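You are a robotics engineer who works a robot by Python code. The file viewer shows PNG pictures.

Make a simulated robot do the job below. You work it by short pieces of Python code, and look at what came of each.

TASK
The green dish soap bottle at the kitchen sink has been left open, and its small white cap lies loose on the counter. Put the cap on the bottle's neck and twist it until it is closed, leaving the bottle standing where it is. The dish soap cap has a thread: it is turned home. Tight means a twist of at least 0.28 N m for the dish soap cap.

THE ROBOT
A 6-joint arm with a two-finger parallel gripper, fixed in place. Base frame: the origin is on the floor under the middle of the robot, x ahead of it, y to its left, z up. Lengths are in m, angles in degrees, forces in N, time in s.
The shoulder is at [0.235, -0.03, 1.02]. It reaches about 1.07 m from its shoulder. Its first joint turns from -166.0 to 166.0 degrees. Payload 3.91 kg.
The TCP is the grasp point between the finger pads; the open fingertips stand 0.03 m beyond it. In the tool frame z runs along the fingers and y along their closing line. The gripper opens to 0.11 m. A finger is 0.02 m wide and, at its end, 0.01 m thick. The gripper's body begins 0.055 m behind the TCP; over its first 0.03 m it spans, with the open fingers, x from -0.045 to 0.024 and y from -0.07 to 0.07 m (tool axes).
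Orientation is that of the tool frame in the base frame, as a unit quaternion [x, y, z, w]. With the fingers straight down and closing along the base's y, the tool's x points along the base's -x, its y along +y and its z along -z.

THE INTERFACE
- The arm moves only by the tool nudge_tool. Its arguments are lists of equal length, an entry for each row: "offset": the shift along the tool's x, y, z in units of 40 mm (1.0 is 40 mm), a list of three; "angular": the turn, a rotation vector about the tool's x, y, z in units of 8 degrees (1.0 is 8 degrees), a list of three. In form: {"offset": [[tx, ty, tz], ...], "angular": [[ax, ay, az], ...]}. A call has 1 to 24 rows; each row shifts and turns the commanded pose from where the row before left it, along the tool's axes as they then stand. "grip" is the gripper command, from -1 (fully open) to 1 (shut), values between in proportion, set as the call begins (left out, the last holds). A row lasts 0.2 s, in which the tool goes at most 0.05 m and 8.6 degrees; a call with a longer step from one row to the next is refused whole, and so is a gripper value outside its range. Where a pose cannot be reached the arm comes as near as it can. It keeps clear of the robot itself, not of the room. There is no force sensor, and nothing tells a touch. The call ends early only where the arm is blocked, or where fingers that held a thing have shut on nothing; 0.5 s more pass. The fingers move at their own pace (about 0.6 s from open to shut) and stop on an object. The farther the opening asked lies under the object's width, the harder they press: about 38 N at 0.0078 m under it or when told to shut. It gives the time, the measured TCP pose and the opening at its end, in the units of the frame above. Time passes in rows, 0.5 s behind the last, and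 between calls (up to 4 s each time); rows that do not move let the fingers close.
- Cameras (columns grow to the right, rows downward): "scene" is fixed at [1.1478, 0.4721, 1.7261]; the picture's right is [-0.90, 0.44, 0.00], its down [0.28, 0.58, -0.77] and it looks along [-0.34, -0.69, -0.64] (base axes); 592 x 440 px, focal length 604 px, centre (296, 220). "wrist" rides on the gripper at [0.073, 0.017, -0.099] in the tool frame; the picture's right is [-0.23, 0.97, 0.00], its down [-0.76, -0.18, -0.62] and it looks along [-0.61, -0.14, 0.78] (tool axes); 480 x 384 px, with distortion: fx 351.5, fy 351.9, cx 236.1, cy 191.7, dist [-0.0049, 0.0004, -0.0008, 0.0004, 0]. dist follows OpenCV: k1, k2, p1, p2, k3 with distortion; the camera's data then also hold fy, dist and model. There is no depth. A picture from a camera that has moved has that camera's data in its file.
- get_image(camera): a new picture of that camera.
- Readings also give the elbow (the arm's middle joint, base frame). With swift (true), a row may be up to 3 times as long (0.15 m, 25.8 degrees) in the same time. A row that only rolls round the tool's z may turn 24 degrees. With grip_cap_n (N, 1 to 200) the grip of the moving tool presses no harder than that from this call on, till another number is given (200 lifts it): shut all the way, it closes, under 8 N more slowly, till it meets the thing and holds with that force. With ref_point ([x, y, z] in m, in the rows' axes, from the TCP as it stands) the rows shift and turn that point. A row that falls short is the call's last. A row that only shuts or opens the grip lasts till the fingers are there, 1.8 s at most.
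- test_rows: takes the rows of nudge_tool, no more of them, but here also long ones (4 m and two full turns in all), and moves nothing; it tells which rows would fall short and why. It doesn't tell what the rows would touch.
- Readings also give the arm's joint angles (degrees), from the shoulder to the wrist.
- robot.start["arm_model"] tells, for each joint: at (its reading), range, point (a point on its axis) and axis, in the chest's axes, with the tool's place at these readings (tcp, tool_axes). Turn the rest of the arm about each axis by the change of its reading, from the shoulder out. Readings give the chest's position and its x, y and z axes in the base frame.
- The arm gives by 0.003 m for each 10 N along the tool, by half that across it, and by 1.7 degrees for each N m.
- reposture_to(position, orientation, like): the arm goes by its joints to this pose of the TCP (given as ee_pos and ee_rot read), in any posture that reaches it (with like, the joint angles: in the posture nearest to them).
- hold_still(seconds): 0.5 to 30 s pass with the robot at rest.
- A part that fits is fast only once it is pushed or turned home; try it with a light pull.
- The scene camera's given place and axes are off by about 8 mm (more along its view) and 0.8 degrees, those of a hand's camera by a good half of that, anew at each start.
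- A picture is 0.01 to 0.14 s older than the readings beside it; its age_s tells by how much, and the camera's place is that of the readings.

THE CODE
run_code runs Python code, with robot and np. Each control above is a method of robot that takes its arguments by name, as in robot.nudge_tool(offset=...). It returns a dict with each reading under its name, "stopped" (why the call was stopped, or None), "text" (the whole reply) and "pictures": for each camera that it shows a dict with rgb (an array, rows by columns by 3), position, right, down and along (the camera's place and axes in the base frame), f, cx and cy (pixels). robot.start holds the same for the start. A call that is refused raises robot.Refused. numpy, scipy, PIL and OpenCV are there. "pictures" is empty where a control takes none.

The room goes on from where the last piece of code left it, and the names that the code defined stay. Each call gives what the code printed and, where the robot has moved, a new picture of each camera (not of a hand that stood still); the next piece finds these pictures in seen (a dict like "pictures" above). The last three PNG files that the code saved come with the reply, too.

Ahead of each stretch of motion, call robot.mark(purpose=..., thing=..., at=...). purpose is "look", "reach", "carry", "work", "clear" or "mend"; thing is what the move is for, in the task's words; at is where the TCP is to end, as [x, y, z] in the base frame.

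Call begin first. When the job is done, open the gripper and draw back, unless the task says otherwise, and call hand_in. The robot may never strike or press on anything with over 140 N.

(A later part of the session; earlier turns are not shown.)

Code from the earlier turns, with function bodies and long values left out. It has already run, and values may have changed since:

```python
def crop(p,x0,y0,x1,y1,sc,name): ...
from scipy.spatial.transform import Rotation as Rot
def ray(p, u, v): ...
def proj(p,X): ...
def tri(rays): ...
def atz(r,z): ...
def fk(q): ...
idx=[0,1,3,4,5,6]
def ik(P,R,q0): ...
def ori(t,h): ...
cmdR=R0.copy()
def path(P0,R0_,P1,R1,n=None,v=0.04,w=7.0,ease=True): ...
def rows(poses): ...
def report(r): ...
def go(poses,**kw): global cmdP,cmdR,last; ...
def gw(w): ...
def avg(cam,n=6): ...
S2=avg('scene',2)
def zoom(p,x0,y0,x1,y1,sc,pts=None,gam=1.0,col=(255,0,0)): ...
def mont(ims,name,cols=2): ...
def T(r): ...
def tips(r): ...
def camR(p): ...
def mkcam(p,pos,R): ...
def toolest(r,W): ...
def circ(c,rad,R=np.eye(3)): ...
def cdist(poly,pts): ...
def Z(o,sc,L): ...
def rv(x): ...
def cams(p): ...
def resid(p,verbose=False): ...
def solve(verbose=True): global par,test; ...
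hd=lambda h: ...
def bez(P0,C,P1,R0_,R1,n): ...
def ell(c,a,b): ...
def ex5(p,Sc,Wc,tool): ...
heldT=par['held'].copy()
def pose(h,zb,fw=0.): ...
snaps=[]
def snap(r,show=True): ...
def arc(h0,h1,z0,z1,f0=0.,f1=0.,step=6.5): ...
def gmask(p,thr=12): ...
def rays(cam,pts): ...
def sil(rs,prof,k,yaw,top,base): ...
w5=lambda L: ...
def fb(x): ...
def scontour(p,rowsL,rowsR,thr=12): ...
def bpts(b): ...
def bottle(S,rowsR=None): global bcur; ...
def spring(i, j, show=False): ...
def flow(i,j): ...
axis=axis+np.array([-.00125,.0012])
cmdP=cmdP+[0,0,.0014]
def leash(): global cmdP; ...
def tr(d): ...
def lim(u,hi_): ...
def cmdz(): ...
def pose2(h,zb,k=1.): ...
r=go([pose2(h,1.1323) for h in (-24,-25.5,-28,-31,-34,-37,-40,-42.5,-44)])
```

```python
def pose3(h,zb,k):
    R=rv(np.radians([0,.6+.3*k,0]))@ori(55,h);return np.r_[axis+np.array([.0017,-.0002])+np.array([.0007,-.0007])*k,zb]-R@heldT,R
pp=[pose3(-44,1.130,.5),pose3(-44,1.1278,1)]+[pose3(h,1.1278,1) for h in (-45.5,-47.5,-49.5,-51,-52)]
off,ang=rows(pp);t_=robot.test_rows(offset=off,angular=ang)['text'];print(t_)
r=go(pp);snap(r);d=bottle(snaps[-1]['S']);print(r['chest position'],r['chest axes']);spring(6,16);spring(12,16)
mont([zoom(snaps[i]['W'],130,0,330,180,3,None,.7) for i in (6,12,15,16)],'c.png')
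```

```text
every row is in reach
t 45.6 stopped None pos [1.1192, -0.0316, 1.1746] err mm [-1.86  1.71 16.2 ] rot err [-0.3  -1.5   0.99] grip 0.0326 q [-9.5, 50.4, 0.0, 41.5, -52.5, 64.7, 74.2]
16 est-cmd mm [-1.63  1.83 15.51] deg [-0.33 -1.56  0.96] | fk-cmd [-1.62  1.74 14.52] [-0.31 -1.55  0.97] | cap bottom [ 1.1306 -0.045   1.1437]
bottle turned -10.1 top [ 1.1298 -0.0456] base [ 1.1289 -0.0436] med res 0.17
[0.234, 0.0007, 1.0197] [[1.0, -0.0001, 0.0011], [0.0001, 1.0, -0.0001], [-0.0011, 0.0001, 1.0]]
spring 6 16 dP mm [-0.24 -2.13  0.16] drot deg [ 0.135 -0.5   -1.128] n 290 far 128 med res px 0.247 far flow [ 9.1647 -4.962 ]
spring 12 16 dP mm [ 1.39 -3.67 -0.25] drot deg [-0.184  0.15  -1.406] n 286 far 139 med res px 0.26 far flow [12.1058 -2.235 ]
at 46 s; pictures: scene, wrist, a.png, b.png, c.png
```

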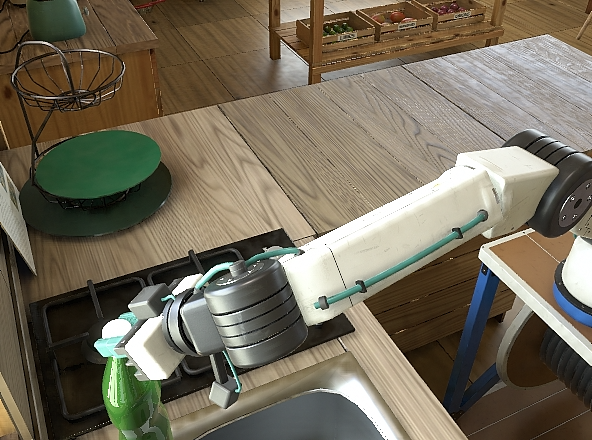

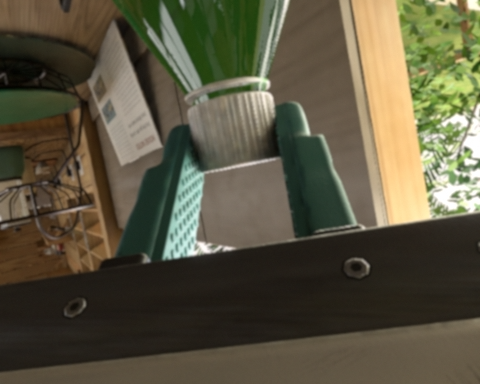

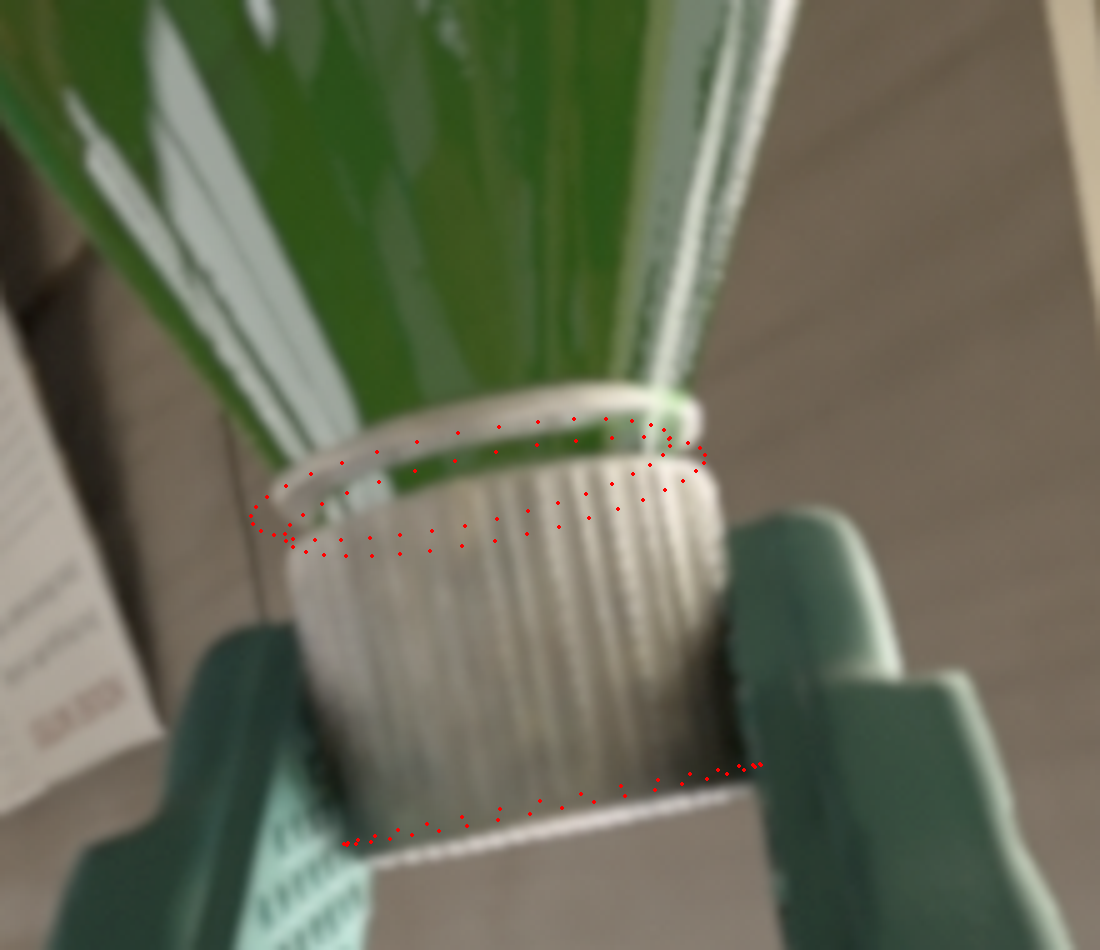

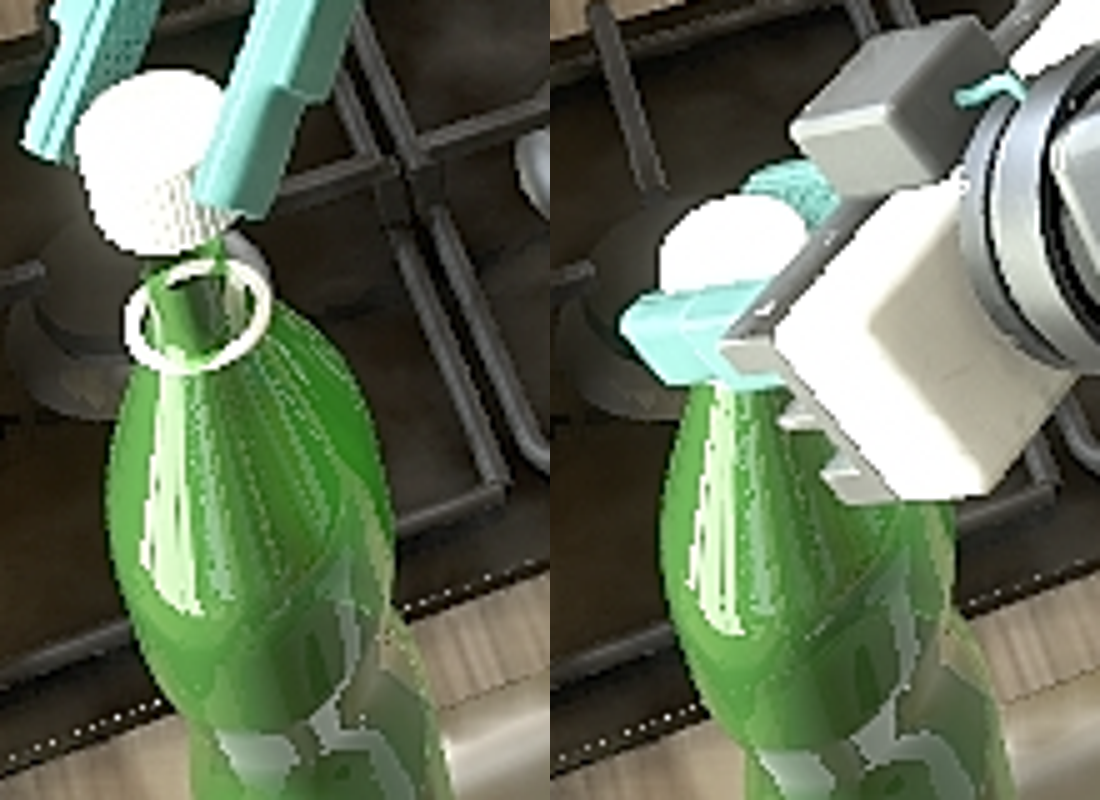

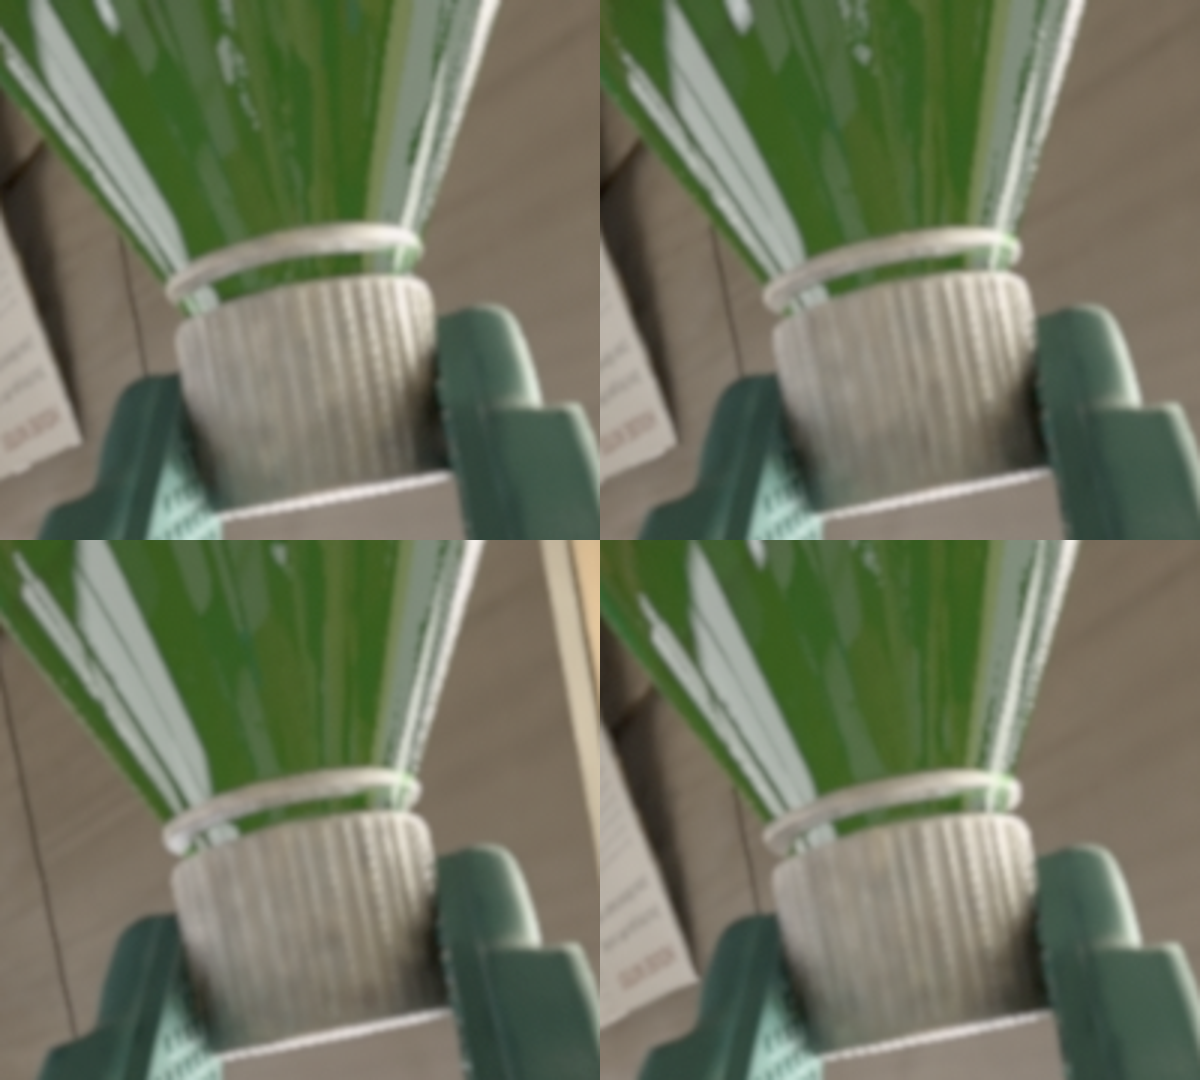

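```python
def jac(q):
    p,R=fk(q);J=[]
    for i in idx:
        q2=np.array(q,float);q2[i]+=.01;p2,R2_=fk(q2);J.append(np.r_[p2-p,Rot.from_matrix(R2_@R.T).as_rotvec()]/np.radians(.01))
    return np.array(J).T
for i,k in enumerate(snaps):
    qm=np.array(k['r']['joint angles']);q,e=ik(k['cP'],k['cR'],qm);qe,e=ik(k['P'],k['R'],qm);J=jac(qm)
    h=np.degrees(np.arctan2(k['cR'][1,2],k['cR'][0,2]));H=rv([0,0,np.radians(h)])
    print(i,'h%4.0f'%h,'fwd/left/up',(H.T@(k['P']-k['cP'])*1e3).round(1),'roll/pitch/yaw',(H.T@np.degrees(Rot.from_matrix(k['R']@k['cR'].T).as_rotvec())).round(2),'dq',(qm-q)[idx].round(2))
for i in (5,6,12,14,16):
    J=jac(snaps[i]['r']['joint angles']);print(i,'per Fz',J[2].round(2),'per Mz',J[5].round(2),'per Fx',J[0].round(2),'per Fy',J[1].round(2))
spring(2,6);spring(1,6)
```

```text
0 h  50 fwd/left/up [0.3 1.2 1.7] roll/pitch/yaw [-0.02 -0.18  0.12] dq [ 0.03 -0.18  0.21  0.15 -0.   -0.19]
1 h -50 fwd/left/up [-0.   0.8  2. ] roll/pitch/yaw [ 0.09 -0.15  0.27] dq [-0.02 -0.34  0.52 -0.15 -0.42  0.03]
2 h -50 fwd/left/up [ 0.2 -0.2  0.1] roll/pitch/yaw [ 0.1  -0.18  0.28] dq [ 0.08 -0.54  0.92 -0.15 -0.62  0.23]
3 h  50 fwd/left/up [-1.1  0.1  0.8] roll/pitch/yaw [-0.27  0.15  0.06] dq [ 0.03 -0.24  0.33 -0.23 -0.16 -0.29]
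4 h  50 fwd/left/up [ 0.2 -0.4  4.4] roll/pitch/yaw [-0.31 -0.07 -0.01] dq [ 0.08 -0.13 -0.25 -0.09  0.09  0.04]
5 h   0 fwd/left/up [ 0.3 -0.1  6.1] roll/pitch/yaw [-0.32 -0.29  0.2 ] dq [ 0.06 -0.18 -0.38  0.24  0.42 -0.68]
6 h -50 fwd/left/up [-0.8 -0.2  6.5] roll/pitch/yaw [-0.08 -0.41  0.12] dq [-0.04 -0.39  0.07 -0.28  0.03 -0.25]
7 h -35 fwd/left/up [0.1 0.5 1.2] roll/pitch/yaw [ 0.01  0.1  -0.02] dq [ 0.07 -0.13  0.11  0.11  0.03 -0.06]
8 h -16 fwd/left/up [-0.2  1.4  1.4] roll/pitch/yaw [-0.13  0.18 -0.07] dq [ 0.05 -0.13 -0.07  0.17  0.3  -0.35]
9 h -16 fwd/left/up [0.1 1.3 1.6] roll/pitch/yaw [-0.12  0.17 -0.07] dq [ 0.05 -0.03 -0.17  0.27  0.4  -0.45]
10 h  50 fwd/left/up [0.1 0.2 2.4] roll/pitch/yaw [ 0.03  0.04 -0.11] dq [ 0.08 -0.18  0.04 -0.17 -0.02  0.16]
11 h   0 fwd/left/up [-0.2  1.2  7.2] roll/pitch/yaw [-0.07 -0.54 -0.01] dq [ 0.06 -0.41  0.06  0.21 -0.09 -0.39]
12 h -50 fwd/left/up [-1.3 -0.5  7.9] roll/pitch/yaw [ 0.57 -0.59  0.48] dq [ 0.06 -0.91  0.94 -0.48 -0.87  0.38]
13 h -24 fwd/left/up [-0.1  0.9  0.5] roll/pitch/yaw [ 0.42 -0.34 -0.35] dq [-0.08 -0.14  0.44 -0.95 -0.32  1.49]
14 h -24 fwd/left/up [-2.4  0.  10.9] roll/pitch/yaw [ 0.58 -1.02  0.07] dq [ 0.02 -0.74  0.28 -0.63 -0.54  0.67]
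15 h -44 fwd/left/up [-2.   0.7 11.2] roll/pitch/yaw [ 0.92 -1.01  0.56] dq [-0.09 -1.07  1.05 -0.75 -1.18  0.76]
16 h -53 fwd/left/up [-2.4 -0.2 15.5] roll/pitch/yaw [ 1.04 -1.21  0.96] dq [-0.13 -1.65  1.57 -0.86 -1.51  0.65]
5 per Fz [-0.   -0.88 -0.6   0.   -0.17  0.  ] per Mz [-1.   -0.   -0.   -0.22  0.05 -0.57] per Fx [-0.02  0.16 -0.17  0.   -0.12  0.  ] per Fy [-0.88 -0.    0.    0.08  0.01 -0.  ]
6 per Fz [-0.   -0.87 -0.52 -0.14 -0.05  0.  ] per Mz [-1.   -0.   -0.   -0.04 -0.79 -0.57] per Fx [-0.    0.15 -0.09 -0.02 -0.17 -0.  ] per Fy [-0.88  0.02 -0.01  0.11 -0.1  -0.  ]
12 per Fz [-0.   -0.87 -0.52 -0.14 -0.05 -0.  ] per Mz [-1.   -0.   -0.   -0.06 -0.79 -0.56] per Fx [-0.    0.15 -0.1  -0.03 -0.17 -0.  ] per Fy [-0.88  0.02 -0.02  0.11 -0.1  -0.  ]
14 per Fz [-0.   -0.87 -0.58 -0.08 -0.1  -0.  ] per Mz [-1.   -0.   -0.   -0.2  -0.69 -0.56] per Fx [-0.01  0.15 -0.16 -0.02 -0.13 -0.  ] per Fy [-0.88  0.01 -0.01  0.08 -0.13 -0.  ]
16 per Fz [-0.   -0.87 -0.51 -0.15 -0.05 -0.  ] per Mz [-1.   -0.   -0.   -0.03 -0.79 -0.56] per Fx [-0.    0.15 -0.09 -0.02 -0.17 -0.  ] per Fy [-0.88  0.03 -0.01  0.11 -0.1  -0.  ]
spring 2 6 dP mm [-1.17  0.6   0.53] drot deg [-0.233  0.005 -0.084] n 300 far 125 med res px 0.159 far flow [ 0.6007 -0.865 ]
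spring 1 6 dP mm [-1.2  0.6  0.4] drot deg [-0.12   0.006 -0.089] n 300 far 127 med res px 0.188 far flow [ 0.655  -0.5102]
at 46 s; pictures: none, as the robot has not moved
```

```python
Rn=rv(np.radians([0,.3,0]))@ori(55,-51.5);Pn=np.array([1.1302,-.0457,1.1430])-Rn@heldT
Pe=np.array([0.92,-0.04,1.29]);Re=ori(48,-30)
robot.mark(purpose="clear",thing="dish soap cap",at=Pe.tolist())
r=go(path(cmdP,cmdR,Pn,Rn,n=3,ease=False));snap(r,False);bottle(snaps[-1]['S'])
r=go([(cmdP,cmdR)],grip=gw(0.07));snap(r);bottle(snaps[-1]['S']);spring(16,18)
pp=bez(cmdP,cmdP+[-.015,.005,.10],Pe,cmdR,Re,10)
off,ang=rows(pp);t_=robot.test_rows(offset=off,angular=ang)['text'];print(t_,np.array([p for p,_ in pp])[:3])
```

```text
t 46.4 stopped None pos [1.1197, -0.0318, 1.1748] err mm [0.09 0.51 1.31] rot err [-0.12 -0.76  0.25] grip 0.0326 q [-9.5, 50.5, 0.0, 41.1, -52.2, 65.2, 74.0]
17 est-cmd mm [-0.3   0.84  0.78] deg [-0.14 -0.81  0.23] | fk-cmd [-0.94  0.61  0.31] [-0.13 -0.77  0.18] | cap bottom [ 1.1304 -0.0449  1.144 ]
bottle turned -10.7 top [ 1.1297 -0.0457] base [ 1.1289 -0.0433] med res 0.18
t 47.2 stopped None pos [1.1188, -0.0325, 1.1725] err mm [-0.81 -0.19 -0.99] rot err [-0.31  0.02  0.22] grip 0.0705 q [-9.5, 50.8, 0.0, 40.8, -52.0, 65.6, 73.3]
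18 est-cmd mm [ 0.24  0.71 -1.09] deg [-0.32 -0.07  0.22] | fk-cmd [-0.99  0.53 -2.41] [-0.34 -0.05  0.26] | cap bottom [ 1.1305 -0.0451  1.142 ]
bottle turned -10.9 top [ 1.1291 -0.0451] base [ 1.129 -0.044] med res 0.16
spring 16 18 dP mm [ 0.24 -0.66 -1.06] drot deg [ 0.052  0.814 -0.25 ] n 297 far 131 med res px 0.19 far flow [3.0438 5.0418]
every row is in reach [[ 1.1169 -0.0317  1.1862]
 [ 1.1069 -0.031   1.21  ]
 [ 1.0864 -0.031   1.235 ]]
at 47 s; pictures: scene, wrist, a.png, b.png
```

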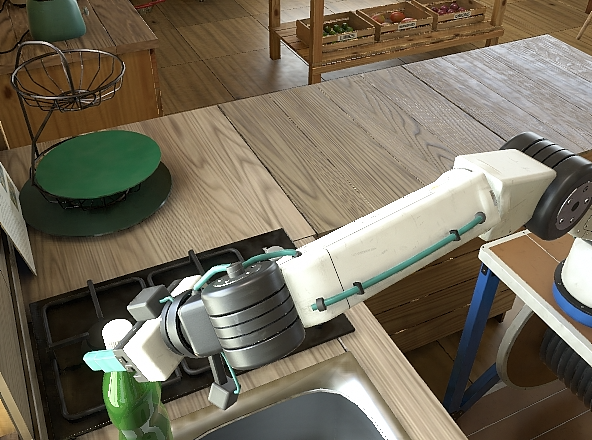

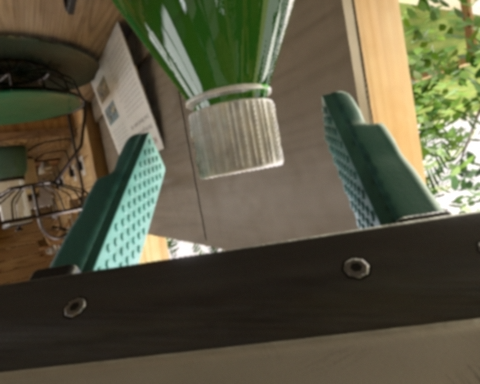

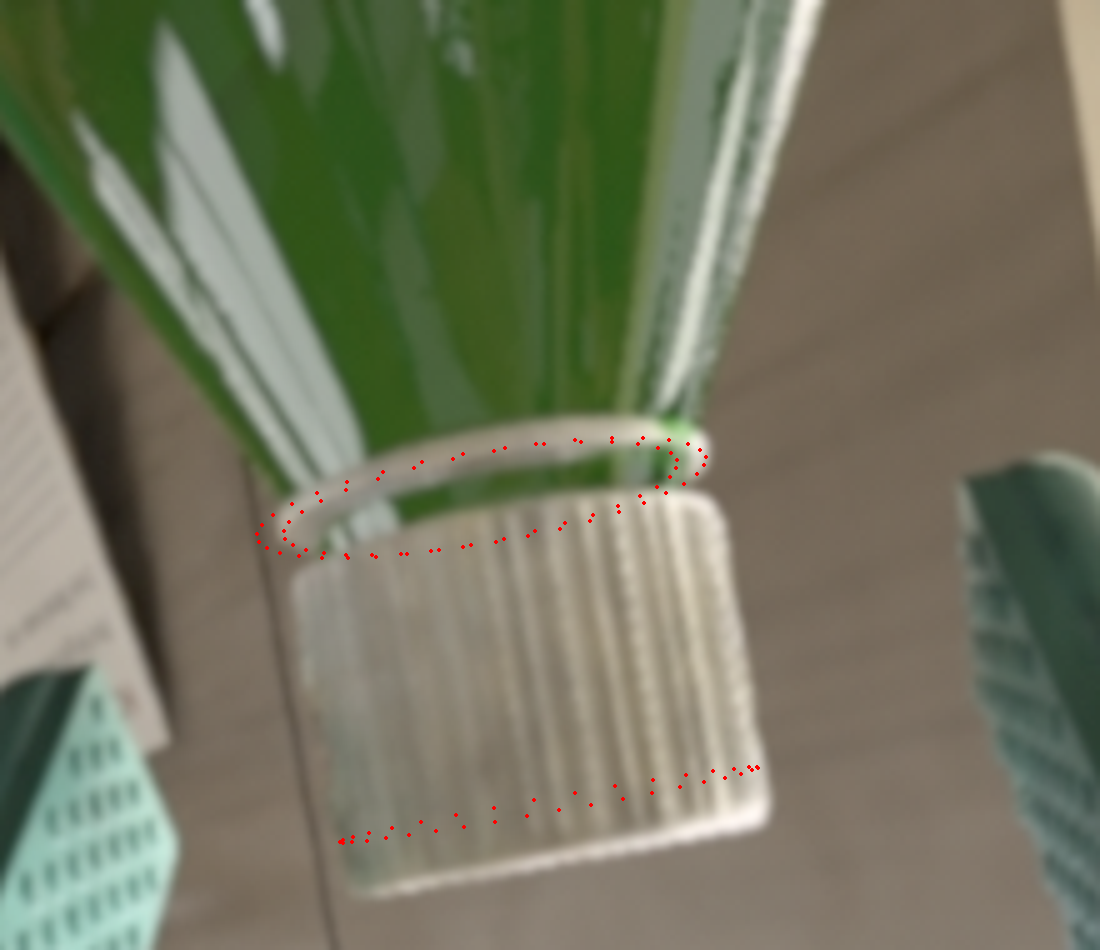

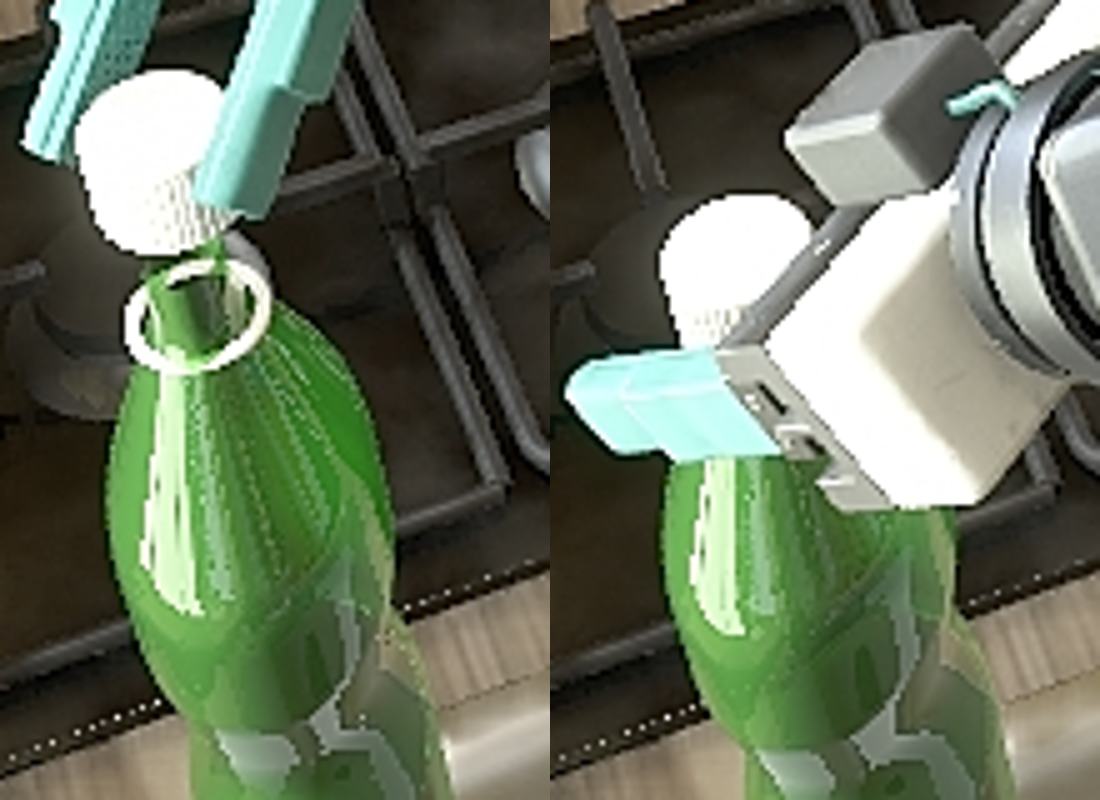

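```python
r=go(pp,grip=-1);snap(r,False);bottle(snaps[-1]['S'],list(range(350,390,2))+list(range(416,440,2)))
mont([zoom(S2,80,280,190,440,5,None,.8),zoom(snaps[-1]['S'],80,280,190,440,5,None,.8)],'b.png')
zoom(snaps[-1]['W'],240,0,480,200,4,None,.8).save('a.png')
```

```text
t 49.7 stopped None pos [0.9193, -0.039, 1.2905] err mm [-0.7  1.   0.5] rot err [-0.32 -0.06  0.17] grip 0.1099 q [-6.9, 11.3, 0.0, 85.2, -37.0, 48.1, 53.0]
19 est-cmd mm [-0.37  1.41 -0.51] deg [-0.24 -0.13  0.16] | fk-cmd [-0.36 -0.16 -1.3 ] [-0.31 -0.09  0.19] | cap bottom [ 0.9313 -0.0453  1.2572]
bottle turned -10.6 top [ 1.1293 -0.0451] base [ 1.1289 -0.0437] med res 0.18
at 50 s; pictures: scene, wrist, b.png, a.png
```

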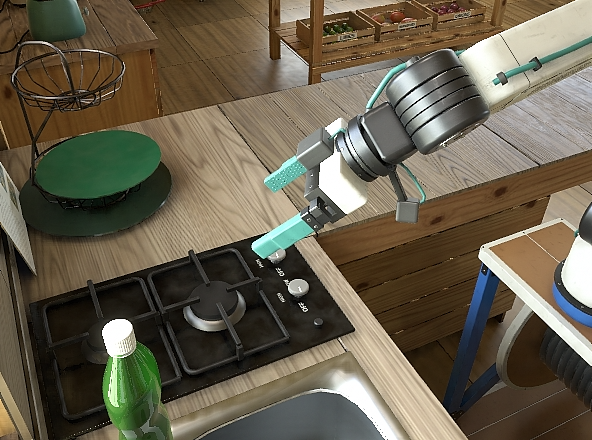

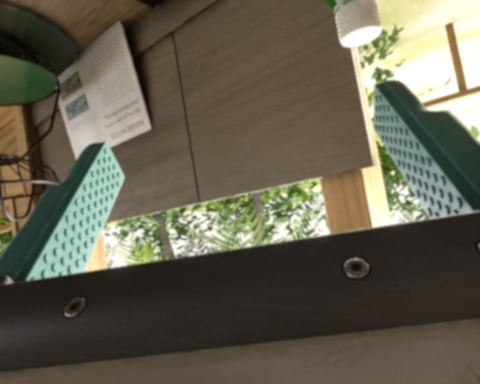

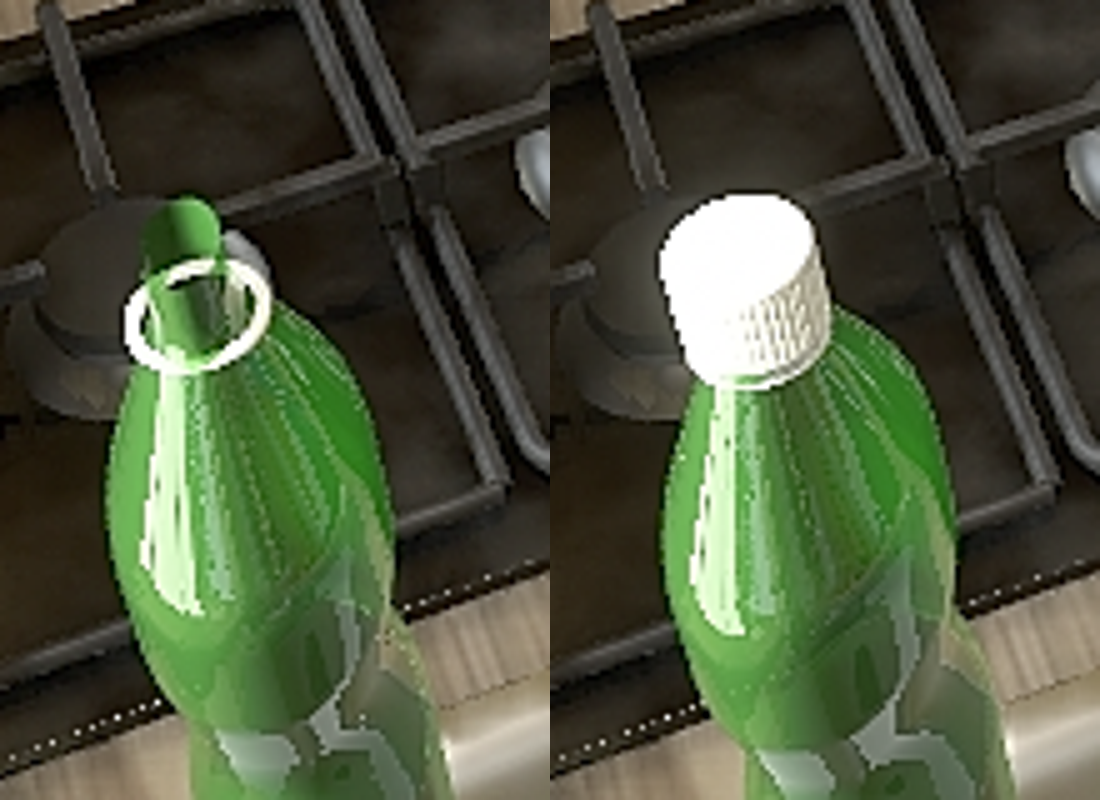

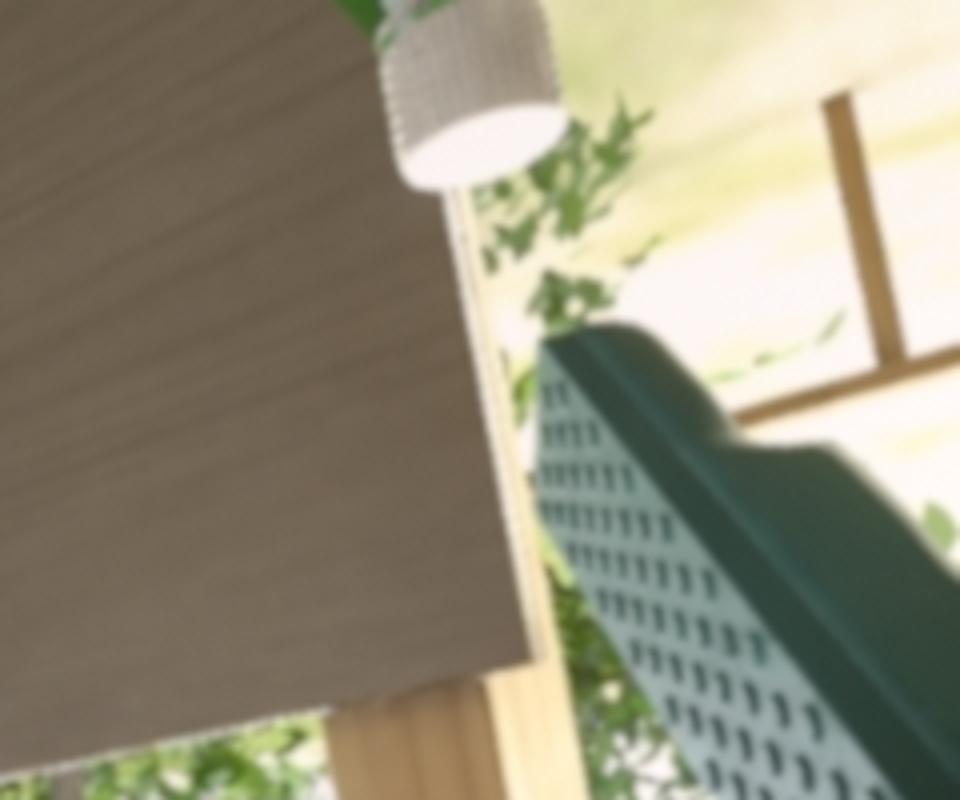

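Request:
hand_in()

```text
Handed in.
```

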